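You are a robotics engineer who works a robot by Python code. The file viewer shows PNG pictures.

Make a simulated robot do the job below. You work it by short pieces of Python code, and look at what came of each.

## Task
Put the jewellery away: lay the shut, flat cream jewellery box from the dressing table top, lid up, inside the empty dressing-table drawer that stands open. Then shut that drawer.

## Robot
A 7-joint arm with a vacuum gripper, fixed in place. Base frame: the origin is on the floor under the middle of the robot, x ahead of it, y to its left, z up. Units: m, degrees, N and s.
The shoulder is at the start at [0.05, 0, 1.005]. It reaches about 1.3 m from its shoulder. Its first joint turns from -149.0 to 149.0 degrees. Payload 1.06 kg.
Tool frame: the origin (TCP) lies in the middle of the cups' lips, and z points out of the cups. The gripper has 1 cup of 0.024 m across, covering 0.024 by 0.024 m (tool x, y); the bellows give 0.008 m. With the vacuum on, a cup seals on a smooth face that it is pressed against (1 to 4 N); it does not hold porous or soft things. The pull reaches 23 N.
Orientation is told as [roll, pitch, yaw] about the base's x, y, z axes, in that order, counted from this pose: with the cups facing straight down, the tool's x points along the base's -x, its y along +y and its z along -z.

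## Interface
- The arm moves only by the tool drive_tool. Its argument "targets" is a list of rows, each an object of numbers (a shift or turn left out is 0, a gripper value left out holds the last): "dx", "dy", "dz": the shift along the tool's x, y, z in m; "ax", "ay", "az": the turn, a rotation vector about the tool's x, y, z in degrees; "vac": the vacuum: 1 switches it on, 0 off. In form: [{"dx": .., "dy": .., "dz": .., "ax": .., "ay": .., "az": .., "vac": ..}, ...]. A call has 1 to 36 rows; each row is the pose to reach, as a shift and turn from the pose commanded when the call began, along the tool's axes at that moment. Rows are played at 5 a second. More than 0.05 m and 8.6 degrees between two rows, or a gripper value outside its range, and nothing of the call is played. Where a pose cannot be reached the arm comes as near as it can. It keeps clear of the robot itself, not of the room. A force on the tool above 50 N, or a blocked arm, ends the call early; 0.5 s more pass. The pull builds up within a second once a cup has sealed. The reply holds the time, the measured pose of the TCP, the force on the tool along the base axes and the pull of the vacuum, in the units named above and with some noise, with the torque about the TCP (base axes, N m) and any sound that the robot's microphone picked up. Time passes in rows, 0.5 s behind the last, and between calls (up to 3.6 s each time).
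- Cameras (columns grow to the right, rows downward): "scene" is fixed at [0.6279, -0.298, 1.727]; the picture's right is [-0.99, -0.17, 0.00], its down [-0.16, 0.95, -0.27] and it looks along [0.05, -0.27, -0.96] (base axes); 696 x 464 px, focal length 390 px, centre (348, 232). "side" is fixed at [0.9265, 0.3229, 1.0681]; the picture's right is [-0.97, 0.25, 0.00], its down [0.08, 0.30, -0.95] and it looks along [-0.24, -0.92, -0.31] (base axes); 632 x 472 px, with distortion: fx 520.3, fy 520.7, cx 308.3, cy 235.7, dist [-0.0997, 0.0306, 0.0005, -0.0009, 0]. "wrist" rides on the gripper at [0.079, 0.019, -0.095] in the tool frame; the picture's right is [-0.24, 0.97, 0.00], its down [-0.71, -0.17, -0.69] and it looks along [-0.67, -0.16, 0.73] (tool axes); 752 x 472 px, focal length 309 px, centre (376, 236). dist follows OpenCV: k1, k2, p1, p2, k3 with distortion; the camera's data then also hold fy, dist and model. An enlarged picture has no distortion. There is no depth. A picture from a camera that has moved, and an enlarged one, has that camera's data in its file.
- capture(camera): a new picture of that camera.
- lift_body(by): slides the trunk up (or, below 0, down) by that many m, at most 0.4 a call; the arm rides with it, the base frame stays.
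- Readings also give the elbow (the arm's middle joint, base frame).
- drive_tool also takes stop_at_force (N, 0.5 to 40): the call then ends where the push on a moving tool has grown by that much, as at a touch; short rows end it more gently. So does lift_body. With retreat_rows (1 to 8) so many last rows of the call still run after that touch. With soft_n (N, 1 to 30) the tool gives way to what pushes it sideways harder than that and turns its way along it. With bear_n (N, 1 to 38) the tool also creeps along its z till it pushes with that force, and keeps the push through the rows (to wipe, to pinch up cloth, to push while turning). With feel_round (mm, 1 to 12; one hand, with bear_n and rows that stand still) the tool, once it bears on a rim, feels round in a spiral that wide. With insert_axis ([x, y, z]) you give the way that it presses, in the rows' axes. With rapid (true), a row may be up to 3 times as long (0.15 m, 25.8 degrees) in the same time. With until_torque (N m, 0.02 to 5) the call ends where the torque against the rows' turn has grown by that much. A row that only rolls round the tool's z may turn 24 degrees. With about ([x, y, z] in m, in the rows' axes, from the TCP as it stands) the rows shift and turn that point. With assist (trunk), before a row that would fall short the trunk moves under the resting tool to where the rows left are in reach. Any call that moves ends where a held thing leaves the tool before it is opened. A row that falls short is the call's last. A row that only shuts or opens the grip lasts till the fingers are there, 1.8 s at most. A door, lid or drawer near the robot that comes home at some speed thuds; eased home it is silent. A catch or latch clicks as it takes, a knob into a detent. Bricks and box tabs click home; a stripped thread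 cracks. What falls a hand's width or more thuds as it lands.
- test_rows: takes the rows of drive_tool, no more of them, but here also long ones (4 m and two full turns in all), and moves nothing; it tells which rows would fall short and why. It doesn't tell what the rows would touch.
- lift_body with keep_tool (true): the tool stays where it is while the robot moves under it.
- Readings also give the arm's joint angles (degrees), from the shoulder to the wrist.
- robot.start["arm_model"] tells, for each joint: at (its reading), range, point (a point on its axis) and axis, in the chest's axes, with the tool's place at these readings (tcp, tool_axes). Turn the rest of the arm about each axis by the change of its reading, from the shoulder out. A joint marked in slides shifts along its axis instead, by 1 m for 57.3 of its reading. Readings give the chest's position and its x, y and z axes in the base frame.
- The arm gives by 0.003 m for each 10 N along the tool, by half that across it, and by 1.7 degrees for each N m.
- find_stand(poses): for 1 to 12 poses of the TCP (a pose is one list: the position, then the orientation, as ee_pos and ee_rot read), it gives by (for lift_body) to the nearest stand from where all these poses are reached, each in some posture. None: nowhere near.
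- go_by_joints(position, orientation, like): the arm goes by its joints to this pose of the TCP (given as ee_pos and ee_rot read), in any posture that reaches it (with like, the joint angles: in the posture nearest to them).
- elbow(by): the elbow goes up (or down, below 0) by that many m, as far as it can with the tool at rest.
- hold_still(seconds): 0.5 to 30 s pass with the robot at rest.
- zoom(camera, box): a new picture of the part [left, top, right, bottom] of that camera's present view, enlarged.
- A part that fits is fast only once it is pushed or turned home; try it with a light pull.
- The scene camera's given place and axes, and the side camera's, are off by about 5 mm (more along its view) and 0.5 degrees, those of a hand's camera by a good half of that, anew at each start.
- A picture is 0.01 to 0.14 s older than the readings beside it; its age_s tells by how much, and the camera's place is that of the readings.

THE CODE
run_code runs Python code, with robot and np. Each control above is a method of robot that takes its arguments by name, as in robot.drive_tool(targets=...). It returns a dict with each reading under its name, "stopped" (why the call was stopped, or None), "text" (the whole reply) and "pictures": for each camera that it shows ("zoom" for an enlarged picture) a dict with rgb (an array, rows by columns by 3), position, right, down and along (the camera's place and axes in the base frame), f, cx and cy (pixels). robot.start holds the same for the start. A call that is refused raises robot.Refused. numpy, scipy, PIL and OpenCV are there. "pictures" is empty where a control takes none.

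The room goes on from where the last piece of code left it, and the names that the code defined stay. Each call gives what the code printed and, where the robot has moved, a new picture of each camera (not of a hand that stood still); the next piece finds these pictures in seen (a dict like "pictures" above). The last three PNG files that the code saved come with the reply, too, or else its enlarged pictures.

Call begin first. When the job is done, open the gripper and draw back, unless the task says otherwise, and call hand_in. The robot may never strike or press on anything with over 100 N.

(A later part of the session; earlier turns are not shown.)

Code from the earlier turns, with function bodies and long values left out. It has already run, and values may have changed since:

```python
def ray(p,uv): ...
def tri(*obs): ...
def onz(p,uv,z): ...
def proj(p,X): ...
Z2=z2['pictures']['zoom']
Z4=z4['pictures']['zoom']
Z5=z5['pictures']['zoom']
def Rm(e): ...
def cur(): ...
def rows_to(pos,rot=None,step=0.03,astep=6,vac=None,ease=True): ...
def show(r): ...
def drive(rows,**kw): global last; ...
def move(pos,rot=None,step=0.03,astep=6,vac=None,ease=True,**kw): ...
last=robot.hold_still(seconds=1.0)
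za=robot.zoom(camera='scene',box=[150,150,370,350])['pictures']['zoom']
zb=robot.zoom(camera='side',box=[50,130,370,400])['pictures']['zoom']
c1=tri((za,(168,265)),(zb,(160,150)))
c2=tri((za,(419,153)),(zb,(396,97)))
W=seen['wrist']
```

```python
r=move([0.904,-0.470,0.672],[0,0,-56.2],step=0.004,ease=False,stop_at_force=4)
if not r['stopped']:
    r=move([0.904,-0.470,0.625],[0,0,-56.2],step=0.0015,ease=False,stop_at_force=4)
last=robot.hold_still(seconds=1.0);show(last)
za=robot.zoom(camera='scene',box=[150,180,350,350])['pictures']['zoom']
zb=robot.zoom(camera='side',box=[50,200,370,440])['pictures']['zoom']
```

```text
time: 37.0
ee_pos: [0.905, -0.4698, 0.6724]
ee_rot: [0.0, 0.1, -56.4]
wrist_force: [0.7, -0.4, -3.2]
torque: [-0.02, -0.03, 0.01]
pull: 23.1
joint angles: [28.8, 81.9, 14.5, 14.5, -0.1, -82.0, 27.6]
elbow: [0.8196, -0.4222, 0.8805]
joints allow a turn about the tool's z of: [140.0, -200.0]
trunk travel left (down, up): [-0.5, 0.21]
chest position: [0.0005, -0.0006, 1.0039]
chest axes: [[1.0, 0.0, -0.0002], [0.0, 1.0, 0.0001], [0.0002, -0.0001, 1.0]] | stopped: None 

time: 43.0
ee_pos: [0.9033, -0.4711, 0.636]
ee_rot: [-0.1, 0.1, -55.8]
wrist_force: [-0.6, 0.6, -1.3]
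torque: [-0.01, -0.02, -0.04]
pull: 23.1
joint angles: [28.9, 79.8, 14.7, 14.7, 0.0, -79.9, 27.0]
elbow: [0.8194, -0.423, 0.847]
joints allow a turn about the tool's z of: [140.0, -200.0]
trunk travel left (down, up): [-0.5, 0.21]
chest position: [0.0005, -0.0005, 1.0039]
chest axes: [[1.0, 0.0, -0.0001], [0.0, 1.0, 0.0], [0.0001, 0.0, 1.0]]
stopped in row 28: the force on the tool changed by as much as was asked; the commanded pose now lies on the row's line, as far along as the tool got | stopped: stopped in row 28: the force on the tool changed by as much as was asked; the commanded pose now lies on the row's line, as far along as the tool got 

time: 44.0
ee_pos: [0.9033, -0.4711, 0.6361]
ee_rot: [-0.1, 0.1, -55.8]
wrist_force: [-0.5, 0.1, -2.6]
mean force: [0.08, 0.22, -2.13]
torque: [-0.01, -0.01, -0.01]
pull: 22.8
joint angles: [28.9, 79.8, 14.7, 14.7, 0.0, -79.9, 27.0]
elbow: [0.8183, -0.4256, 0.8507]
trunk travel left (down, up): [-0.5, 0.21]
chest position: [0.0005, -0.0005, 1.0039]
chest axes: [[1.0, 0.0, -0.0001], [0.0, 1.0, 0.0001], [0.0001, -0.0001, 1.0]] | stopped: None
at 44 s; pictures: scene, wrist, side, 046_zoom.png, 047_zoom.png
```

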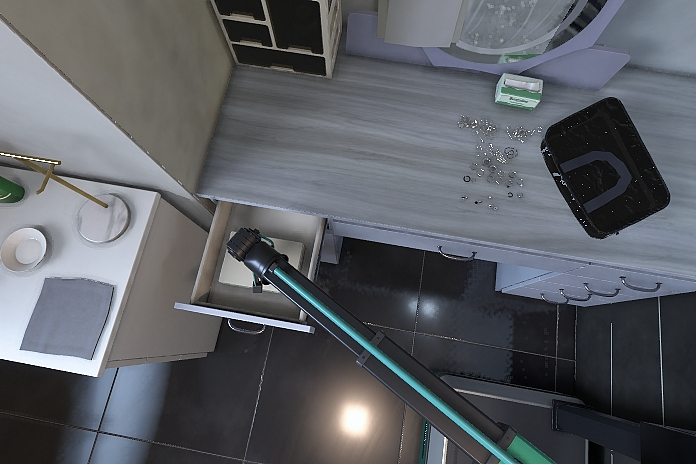

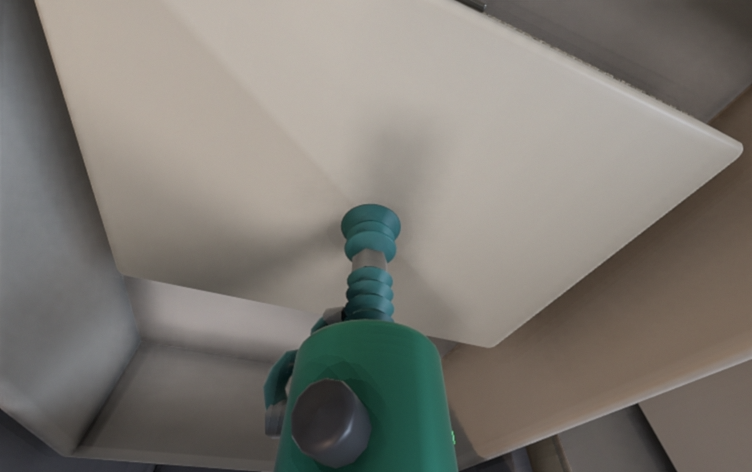

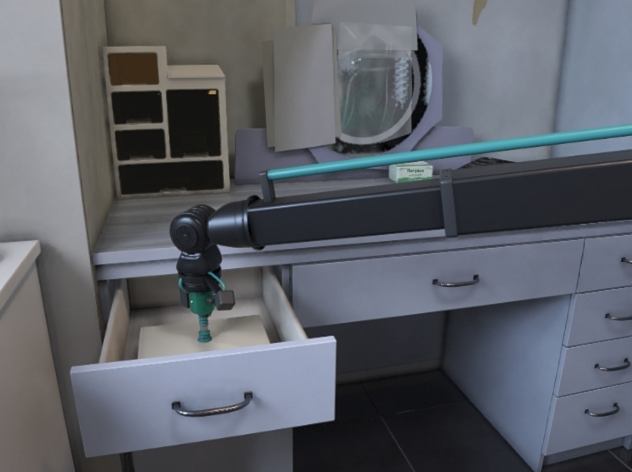

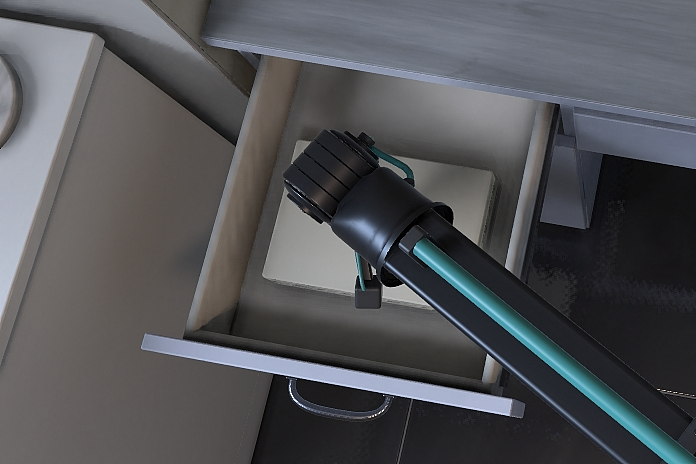

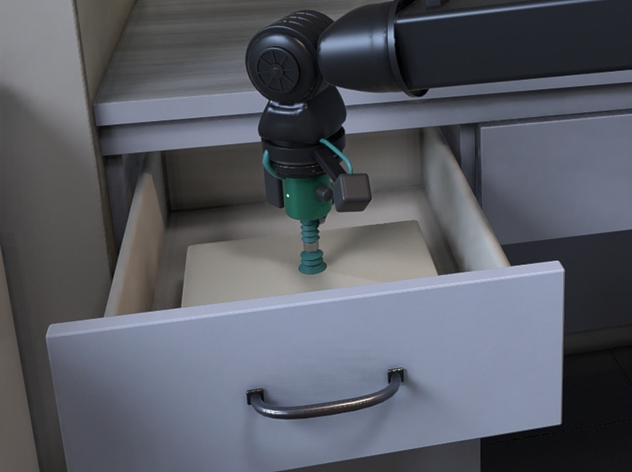

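```python
drive([{'dz':0.001},{'dz':0.002},{'dz':0.003}])
last=robot.hold_still(seconds=1.0);show(last)
```

```text
time: 44.7
ee_pos: [0.904, -0.4704, 0.6362]
ee_rot: [-0.1, 0.1, -55.8]
wrist_force: [-0.9, -0.6, 3.5]
torque: [0.0, -0.06, -0.03]
pull: 22.2
joint angles: [28.8, 79.7, 14.7, 14.7, -0.1, -79.9, 27.1]
elbow: [0.8191, -0.4226, 0.8448]
joints allow a turn about the tool's z of: [140.0, -200.0]
trunk travel left (down, up): [-0.5, 0.21]
chest position: [0.0, -0.0004, 1.004]
chest axes: [[1.0, -0.0002, 0.0004], [0.0002, 1.0, -0.0001], [-0.0004, 0.0001, 1.0]] | stopped: None 

time: 45.7
ee_pos: [0.904, -0.4704, 0.6357]
ee_rot: [-0.1, 0.1, -55.8]
wrist_force: [-1.6, -2.2, 2.8]
mean force: [-1.78, -0.66, 2.96]
torque: [0.04, -0.03, 0.02]
pull: 22.6
joint angles: [28.8, 79.7, 14.7, 14.7, -0.1, -79.9, 27.1]
elbow: [0.8191, -0.4226, 0.8448]
trunk travel left (down, up): [-0.5, 0.21]
chest position: [0.0001, -0.0004, 1.0039]
chest axes: [[1.0, -0.0001, 0.0004], [0.0001, 1.0, -0.0001], [-0.0004, 0.0001, 1.0]] | stopped: None
at 46 s; pictures: scene, wrist, side
```

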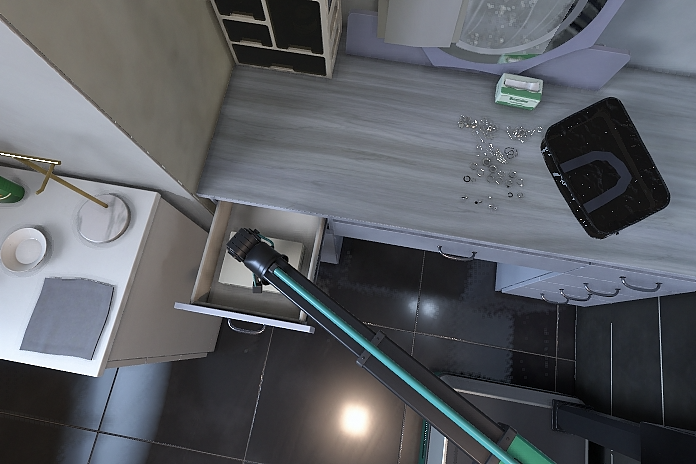

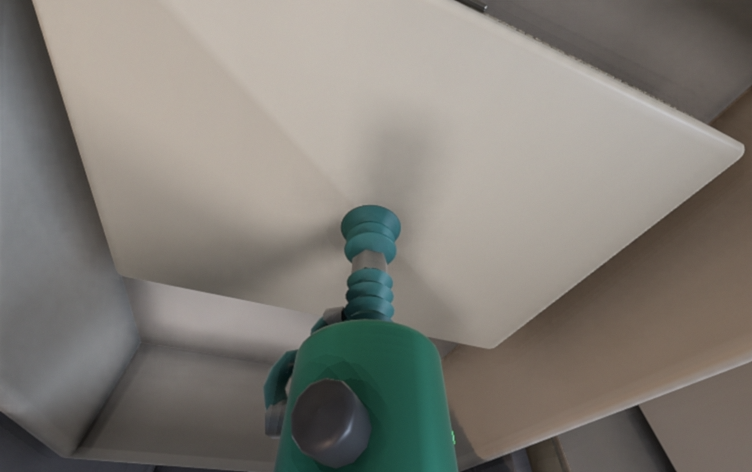

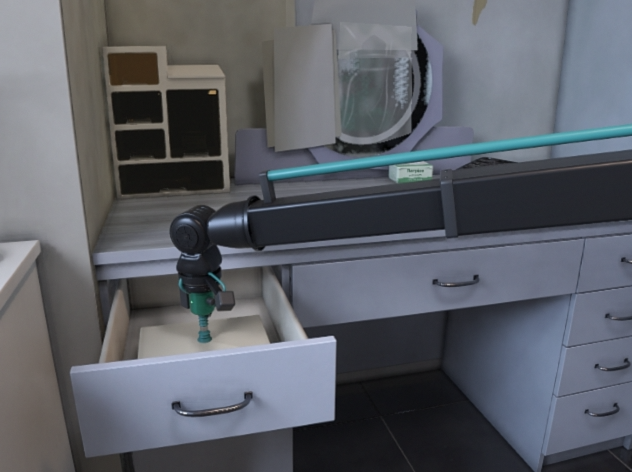

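```python
drive([{'vac':0}]*6)
drive([{'dz':-0.002*i} for i in range(1,8)])
if last['pull']<2 and abs(last['wrist_force'][2])<2:
    move([0.904,-0.46,0.84],[0,0,-56],step=0.025)
for P in [[0.906,-0.25,0.84,-90,0,0],[0.906,-0.25,0.675,-90,0,0],[0.906,-0.63,0.675,-90,0,0]]:
    print(P,robot.find_stand(poses=[P])['text'], robot.test_rows(targets=rows_to(P[:3],P[3:]))['text'])
za=robot.zoom(camera='scene',box=[150,180,350,350])['pictures']['zoom']
```

```text
time: 47.4
ee_pos: [0.9067, -0.4708, 0.6337]
ee_rot: [-0.1, 0.1, -55.8]
wrist_force: [-1.1, 0.1, 1.5]
mean force: [-0.77, -0.31, 1.82]
torque: [0.05, -0.02, -0.05]
pull: 0.0
joint angles: [28.8, 79.6, 14.7, 14.7, -0.1, -79.7, 27.2]
elbow: [0.8169, -0.4184, 0.8437]
joints allow a turn about the tool's z of: [140.0, -200.0]
trunk travel left (down, up): [-0.5, 0.21]
chest position: [0.0003, -0.0005, 1.0039]
chest axes: [[1.0, 0.0, 0.0001], [0.0, 1.0, 0.0], [-0.0001, 0.0, 1.0]] | stopped: None 

time: 49.0
ee_pos: [0.9038, -0.4687, 0.6461]
ee_rot: [-0.1, 0.1, -55.8]
wrist_force: [-0.8, -0.5, 0.1]
torque: [0.0, 0.02, -0.02]
pull: 0.1
joint angles: [28.8, 80.4, 14.6, 14.6, -0.1, -80.5, 27.1]
elbow: [0.8145, -0.4213, 0.8574]
joints allow a turn about the tool's z of: [140.0, -200.0]
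trunk travel left (down, up): [-0.5, 0.21]
chest position: [0.0003, -0.0005, 1.0039]
chest axes: [[1.0, 0.0, 0.0001], [0.0, 1.0, 0.0], [-0.0001, 0.0, 1.0]] | stopped: None 

time: 51.8
ee_pos: [0.9038, -0.4606, 0.8416]
ee_rot: [-0.1, 0.1, -55.8]
wrist_force: [-0.7, 0.5, 0.2]
torque: [-0.02, -0.03, -0.03]
pull: 0.0
joint angles: [28.4, 91.7, 14.1, 14.1, -0.1, -91.9, 27.5]
elbow: [0.8153, -0.4148, 1.0311]
joints allow a turn about the tool's z of: [140.0, -200.0]
trunk travel left (down, up): [-0.5, 0.21]
chest position: [0.0004, -0.0005, 1.0039]
chest axes: [[1.0, 0.0, 0.0], [0.0, 1.0, 0.0], [0.0, 0.0, 1.0]] | stopped: None 

[0.906, -0.25, 0.84, -90, 0, 0] by: 0.0 every row is in reach
[0.906, -0.25, 0.675, -90, 0, 0] by: -0.2 every row is in reach
[0.906, -0.63, 0.675, -90, 0, 0] by: -0.2 every row is in reach
at 52 s; pictures: scene, wrist, side, 061_zoom.png
```

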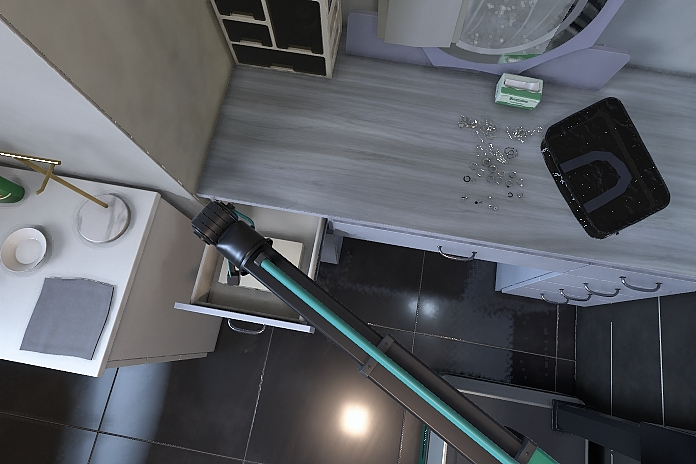

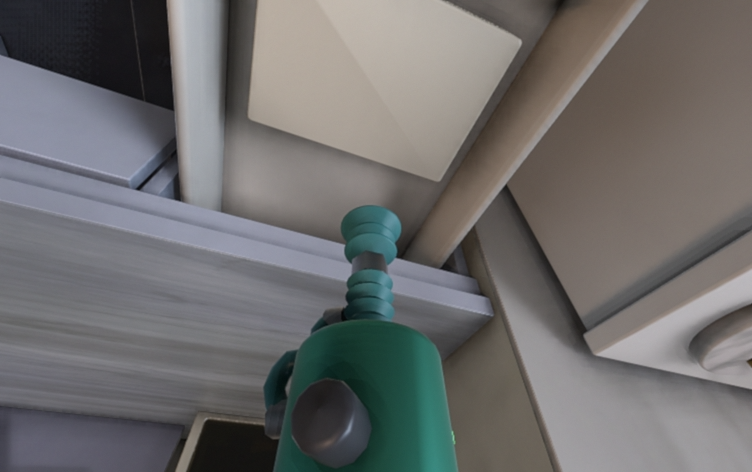

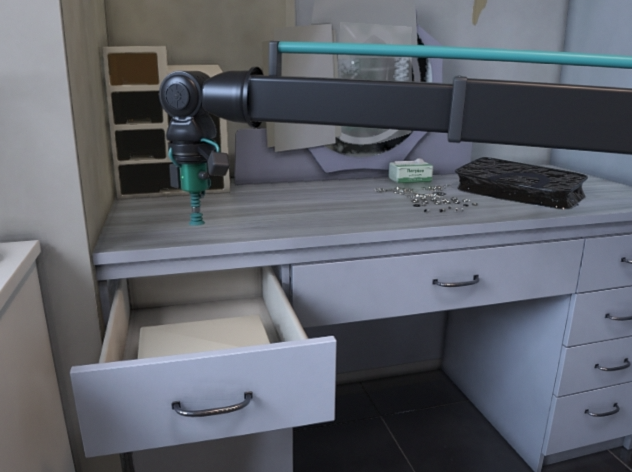

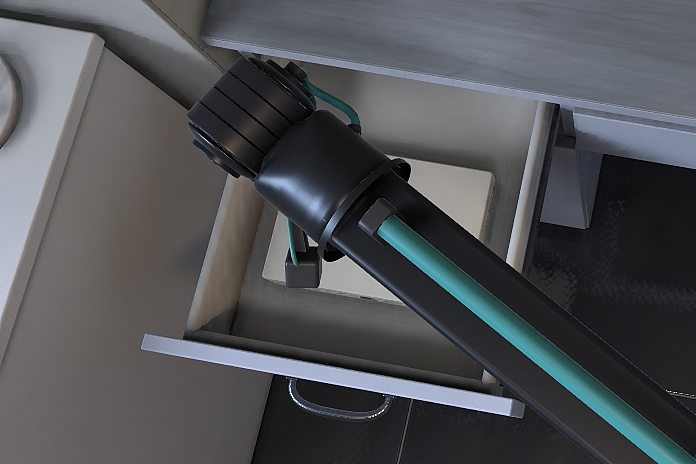

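```python
move([0.906,-0.25,0.84],[-90,0,0],step=0.03,astep=6)
za=robot.zoom(camera='scene',box=[150,180,350,350])['pictures']['zoom']
```

```text
time: 57.3
ee_pos: [0.9084, -0.249, 0.8377]
ee_rot: [-90.0, -0.3, -0.2]
wrist_force: [-0.3, 0.3, 0.3]
torque: [0.01, -0.03, 0.02]
pull: 0.0
joint angles: [3.8, 79.0, 11.3, 11.3, -90.7, -86.5, 11.3]
elbow: [0.8101, -0.0517, 0.8546]
joints allow a turn about the tool's z of: [160.0, -180.0]
trunk travel left (down, up): [-0.5, 0.21]
chest position: [0.0004, -0.0004, 1.0039]
chest axes: [[1.0, 0.0, 0.0], [0.0, 1.0, -0.0001], [0.0, 0.0001, 1.0]] | stopped: None
at 57 s; pictures: scene, wrist, side, 064_zoom.png
```

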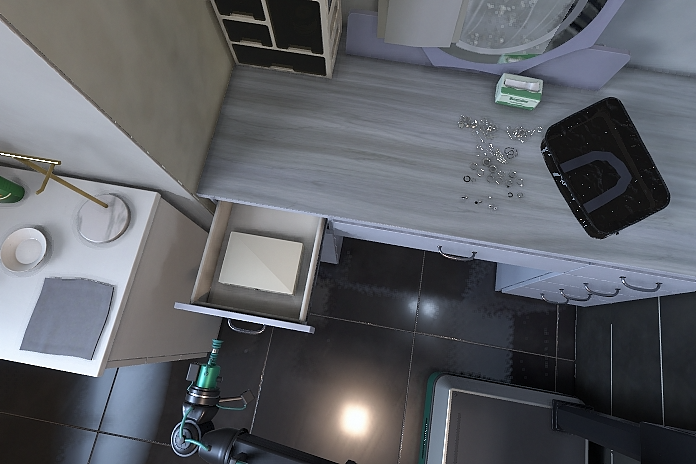

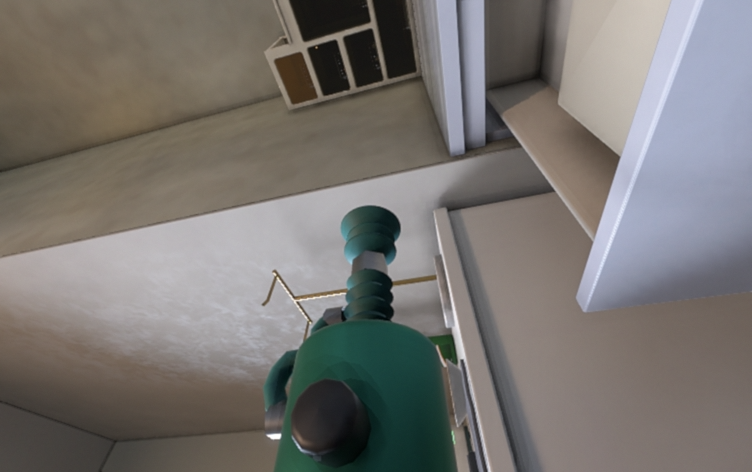

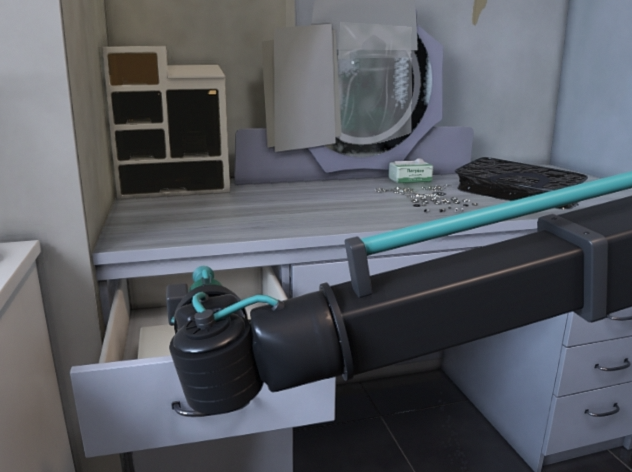

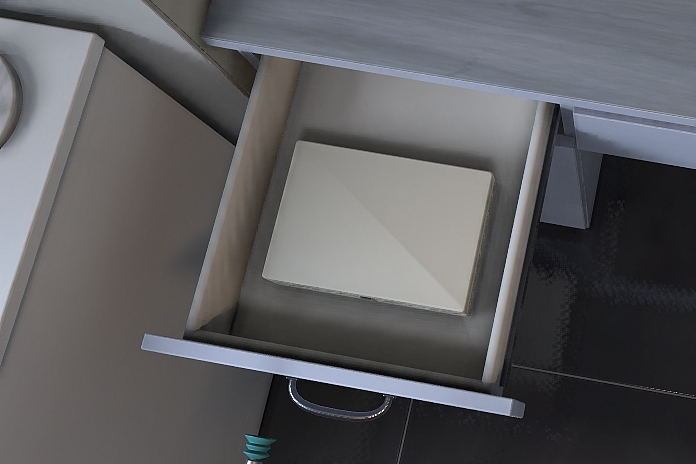

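```python
print('neighbour front corner',tri((Z2,(560,112)),(Z4,(481,56)),(Z5,(158,213))))
move([0.906,-0.25,0.674],[-90,0,0],step=0.025)
move([0.906,-0.325,0.674],[-90,0,0],step=0.003,ease=False,stop_at_force=4)
```

```text
neighbour front corner (array([ 0.7233, -0.6055,  0.7027]), [0.0022, 0.0025, 0.0025])
time: 59.7
ee_pos: [0.9057, -0.252, 0.6751]
ee_rot: [-90.0, -0.3, -0.2]
wrist_force: [-0.6, 0.0, 0.3]
torque: [0.03, 0.01, -0.03]
pull: 0.0
joint angles: [3.9, 68.9, 12.6, 12.6, -91.4, -86.6, 21.4]
elbow: [0.8135, -0.0516, 0.7128]
joints allow a turn about the tool's z of: [150.0, -190.0]
trunk travel left (down, up): [-0.5, 0.21]
chest position: [0.0004, -0.0005, 1.0039]
chest axes: [[1.0, 0.0, 0.0], [0.0, 1.0, 0.0], [0.0, 0.0, 1.0]] | stopped: None 

time: 64.3
ee_pos: [0.9055, -0.304, 0.6741]
ee_rot: [-90.1, 0.3, -0.2]
wrist_force: [-0.5, 2.1, 0.8]
torque: [0.03, 0.03, -0.01]
pull: 0.0
joint angles: [7.5, 69.0, 12.7, 12.7, -92.8, -83.2, 21.0]
elbow: [0.8124, -0.0996, 0.7121]
joints allow a turn about the tool's z of: [150.0, -190.0]
trunk travel left (down, up): [-0.5, 0.21]
chest position: [0.0004, -0.0004, 1.0039]
chest axes: [[1.0, -0.0001, 0.0], [0.0001, 1.0, -0.0001], [0.0, 0.0001, 1.0]]
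stopped in row 21: the force on the tool changed by as much as was asked; the commanded pose now lies on the row's line, as far along as the tool got | stopped: stopped in row 21: the force on the tool changed by as much as was asked; the commanded pose now lies on the row's line, as far along as the tool got
at 64 s; pictures: scene, wrist, side
```

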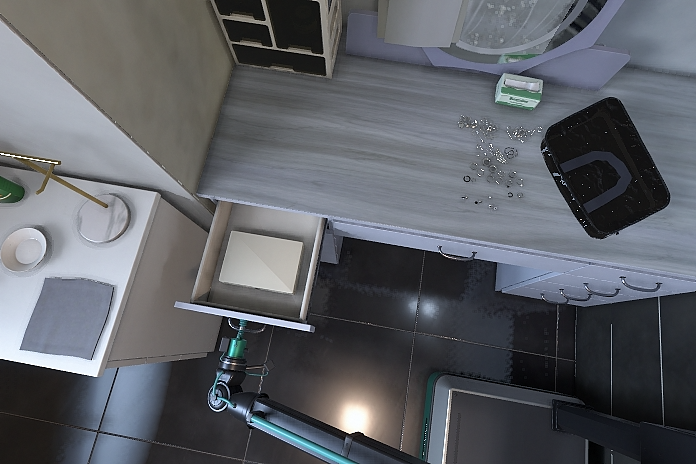

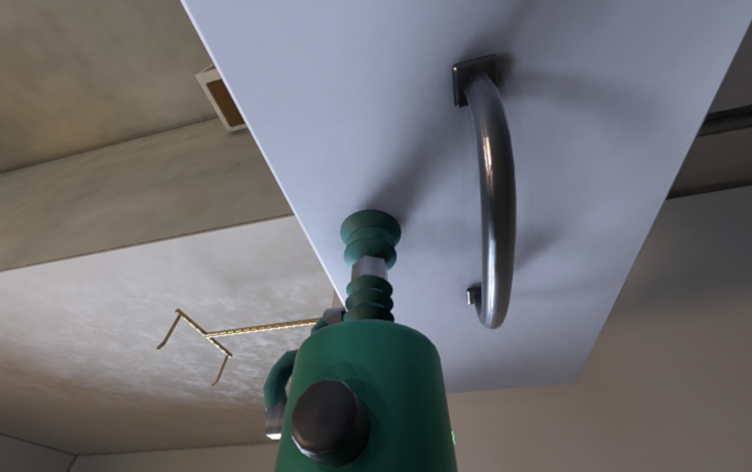

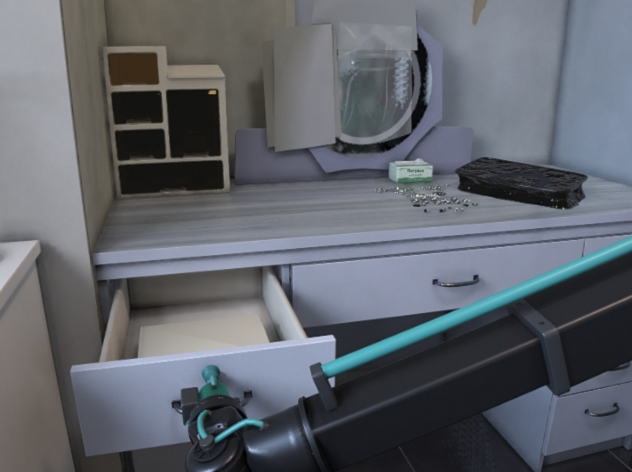

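```python
r=move([0.906,-0.44,0.674],[-90,0,0],step=0.005,ease=False,stop_at_force=18)
if not r['stopped']:
    r=move([0.906,-0.575,0.674],[-90,0,0],step=0.005,ease=False,stop_at_force=15)
```

```text
time: 70.5
ee_pos: [0.9057, -0.4401, 0.6744]
ee_rot: [-90.1, -0.2, 0.4]
wrist_force: [0.2, 4.1, 0.7]
torque: [-0.03, 0.02, -0.02]
pull: 0.0
joint angles: [16.1, 69.6, 13.4, 13.5, -96.0, -74.6, 21.3]
elbow: [0.8145, -0.2234, 0.7094]
joints allow a turn about the tool's z of: [150.0, -190.0]
trunk travel left (down, up): [-0.5, 0.21]
chest position: [0.0004, -0.0003, 1.0039]
chest axes: [[1.0, 0.0, 0.0], [0.0, 1.0, -0.0002], [0.0, 0.0002, 1.0]] | stopped: None 

time: 76.3
ee_pos: [0.9068, -0.5734, 0.6739]
ee_rot: [-89.7, 0.0, -0.1]
wrist_force: [0.1, 4.2, 0.8]
torque: [0.07, -0.01, -0.02]
pull: 0.1
joint angles: [24.0, 70.6, 14.7, 14.7, -98.0, -67.4, 20.9]
elbow: [0.8172, -0.3446, 0.7069]
joints allow a turn about the tool's z of: [150.0, -190.0]
trunk travel left (down, up): [-0.5, 0.21]
chest position: [0.0003, -0.0003, 1.0039]
chest axes: [[1.0, 0.0001, 0.0001], [-0.0001, 1.0, -0.0002], [-0.0001, 0.0002, 1.0]] | stopped: None
at 76 s; pictures: scene, wrist, side
```

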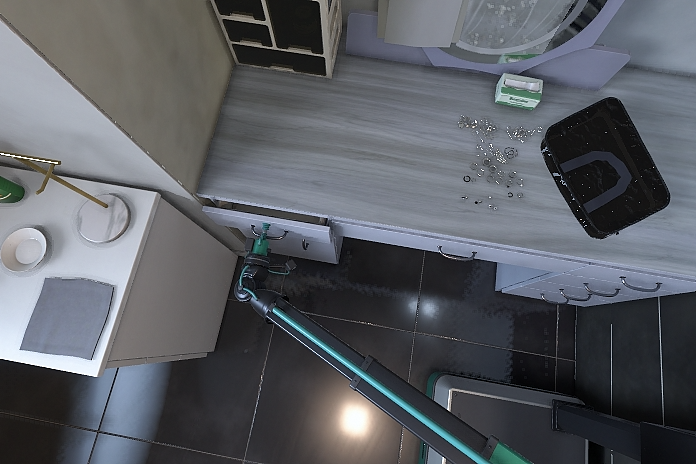

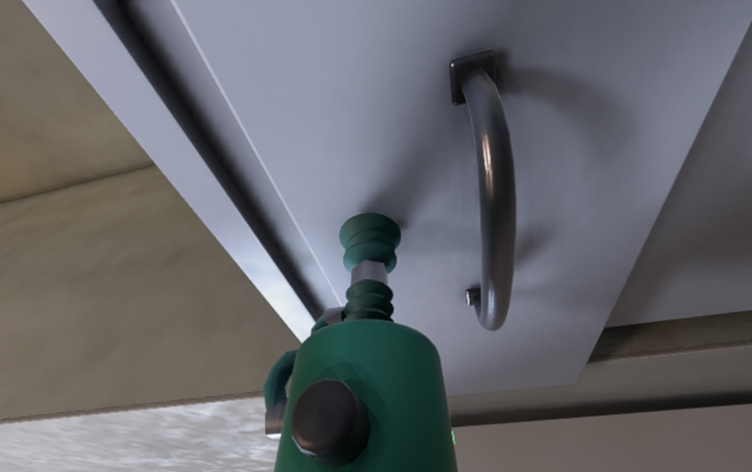

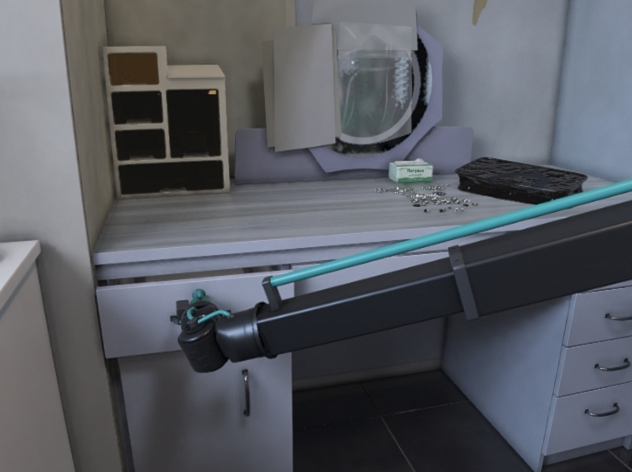

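```python
r=move([0.906,-0.625,0.674],[-90,0,0],step=0.0016,ease=False,stop_at_force=9)
last=robot.hold_still(seconds=0.6);show(last)
```

```text
time: 82.1
ee_pos: [0.9063, -0.6071, 0.6736]
ee_rot: [-90.3, 0.0, 0.0]
wrist_force: [0.3, 5.7, -0.6]
torque: [0.01, 0.02, 0.02]
pull: 0.0
joint angles: [25.8, 70.8, 15.1, 15.1, -99.2, -65.8, 21.3]
elbow: [0.8214, -0.3728, 0.706]
joints allow a turn about the tool's z of: [150.0, -190.0]
trunk travel left (down, up): [-0.5, 0.21]
chest position: [0.0004, -0.0003, 1.0039]
chest axes: [[1.0, -0.0005, 0.0], [0.0005, 1.0, -0.0002], [0.0, 0.0002, 1.0]]
stopped in row 26: the force on the tool changed by as much as was asked; the commanded pose now lies on the row's line, as far along as the tool got | stopped: stopped in row 26: the force on the tool changed by as much as was asked; the commanded pose now lies on the row's line, as far along as the tool got 

time: 82.7
ee_pos: [0.9064, -0.6071, 0.6736]
ee_rot: [-90.3, 0.0, 0.0]
wrist_force: [-1.2, 4.9, -2.0]
mean force: [-0.5, 5.51, 0.07]
torque: [0.0, 0.0, -0.03]
pull: 0.0
joint angles: [25.8, 70.7, 15.1, 15.1, -99.3, -65.7, 21.3]
elbow: [0.8214, -0.3728, 0.706]
trunk travel left (down, up): [-0.5, 0.21]
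chest position: [0.0004, -0.0003, 1.0039]
chest axes: [[1.0, 0.0, 0.0], [0.0, 1.0, -0.0003], [0.0, 0.0003, 1.0]] | stopped: None
at 83 s; pictures: scene, wrist, side
```

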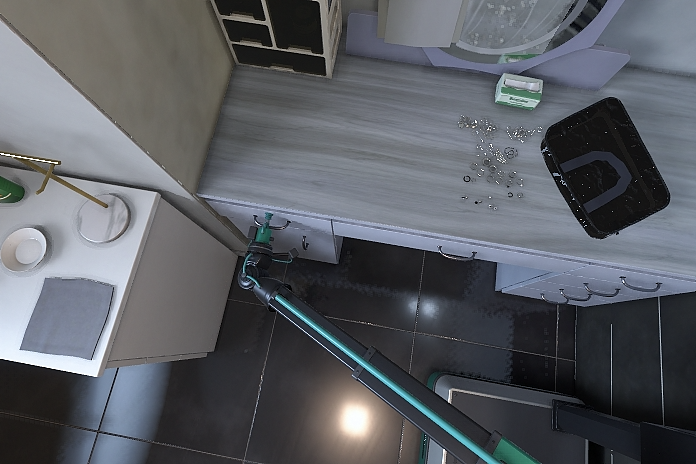

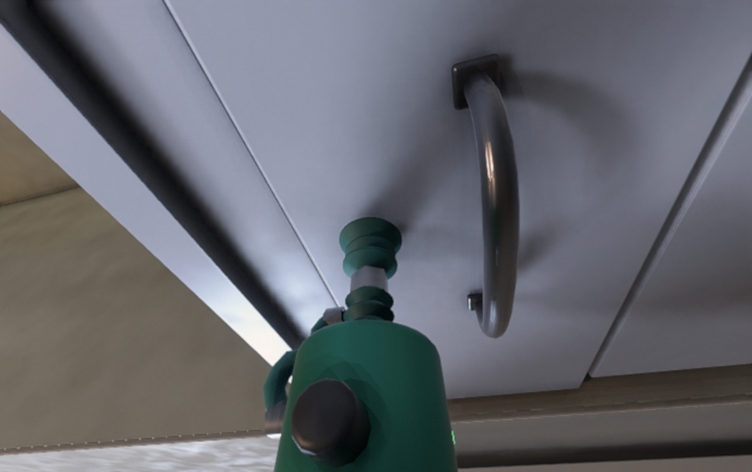

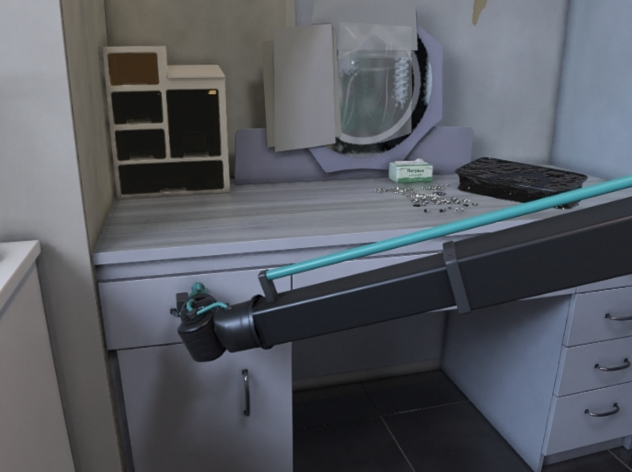

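```python
drive([{'dz':0.001*i} for i in range(1,7)],stop_at_force=9)
drive([{'dz':-0.003*i} for i in range(1,8)])
move([0.88,-0.42,0.70],[-90,0,0],step=0.025)
move([0.70,-0.35,0.98],[0,0,0],step=0.03)
za=robot.zoom(camera='scene',box=[180,170,400,290])['pictures']['zoom']
zb=robot.zoom(camera='side',box=[70,220,370,440])['pictures']['zoom']
```

```text
time: 84.2
ee_pos: [0.9063, -0.6081, 0.6728]
ee_rot: [-90.3, 0.0, 0.1]
wrist_force: [-1.9, 11.6, -0.3]
torque: [-0.02, 0.06, 0.04]
pull: 0.0
joint angles: [26.0, 70.7, 15.1, 15.1, -99.3, -65.6, 21.3]
elbow: [0.8193, -0.3763, 0.7022]
joints allow a turn about the tool's z of: [150.0, -190.0]
trunk travel left (down, up): [-0.5, 0.21]
chest position: [0.0006, -0.0005, 1.0056]
chest axes: [[1.0, 0.0008, 0.0001], [-0.0008, 1.0, -0.0007], [-0.0001, 0.0007, 1.0]] | stopped: None 

time: 86.1
ee_pos: [0.905, -0.5953, 0.674]
ee_rot: [-90.3, -0.1, -0.1]
wrist_force: [-1.0, -0.6, 0.2]
torque: [-0.03, 0.0, 0.0]
pull: 0.1
joint angles: [25.2, 70.6, 14.9, 14.9, -99.0, -66.5, 21.3]
elbow: [0.8204, -0.3616, 0.7073]
joints allow a turn about the tool's z of: [150.0, -190.0]
trunk travel left (down, up): [-0.5, 0.21]
chest position: [0.0004, 0.0007, 1.0058]
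chest axes: [[1.0, 0.0, 0.0], [0.0, 1.0, 0.0], [0.0, 0.0, 1.0]] | stopped: None 

time: 88.8
ee_pos: [0.8803, -0.4189, 0.6988]
ee_rot: [-89.7, 0.0, -0.1]
wrist_force: [-0.1, -0.3, -0.2]
torque: [0.01, -0.02, 0.0]
pull: 0.1
joint angles: [15.2, 70.6, 12.4, 12.4, -94.8, -75.6, 20.0]
elbow: [0.7899, -0.202, 0.7327]
joints allow a turn about the tool's z of: [150.0, -190.0]
trunk travel left (down, up): [-0.5, 0.21]
chest position: [0.0004, 0.0007, 1.0058]
chest axes: [[1.0, 0.0, 0.0], [0.0, 1.0, 0.0], [0.0, 0.0, 1.0]] | stopped: None 

time: 93.7
ee_pos: [0.7012, -0.3505, 0.9805]
ee_rot: [-0.1, 0.2, -0.2]
wrist_force: [-0.4, 0.8, 0.2]
torque: [0.0, -0.01, -0.01]
pull: 0.1
joint angles: [28.1, 102.9, 8.0, 8.0, -0.3, -103.1, -28.1]
elbow: [0.6146, -0.3033, 1.1527]
joints allow a turn about the tool's z of: [200.0, -140.0]
trunk travel left (down, up): [-0.5, 0.21]
chest position: [0.0004, 0.0008, 1.0058]
chest axes: [[1.0, 0.0, 0.0], [0.0, 1.0, -0.0001], [0.0, 0.0001, 1.0]] | stopped: None
at 94 s; pictures: scene, wrist, side, 079_zoom.png, 080_zoom.png
```

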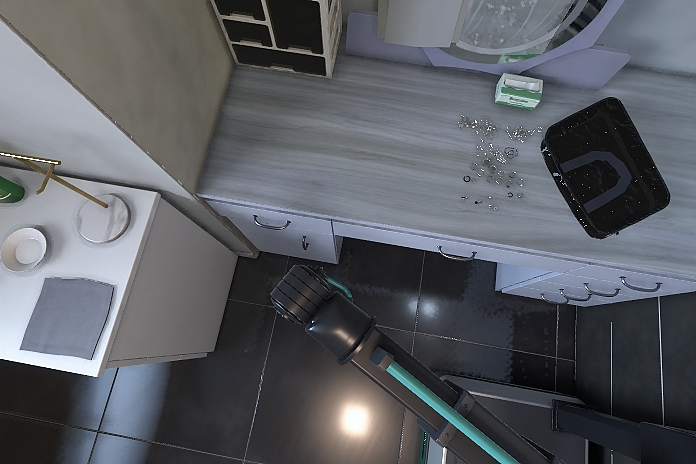

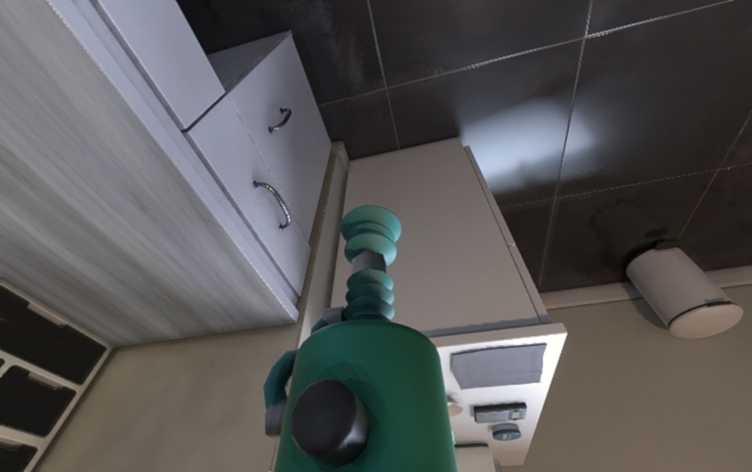

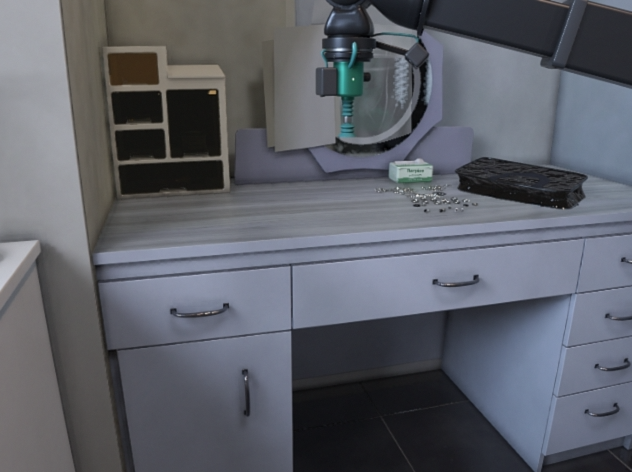

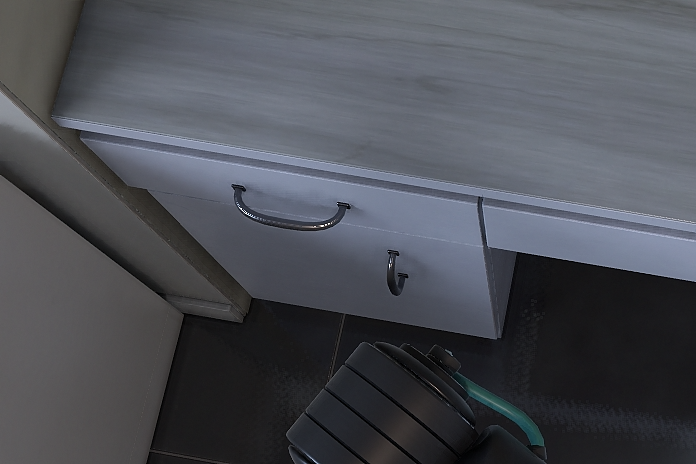

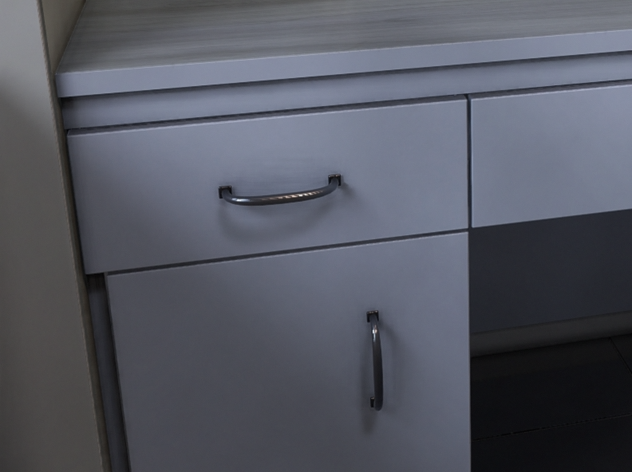

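Request:
hand_in()

```text
Handed in.
```

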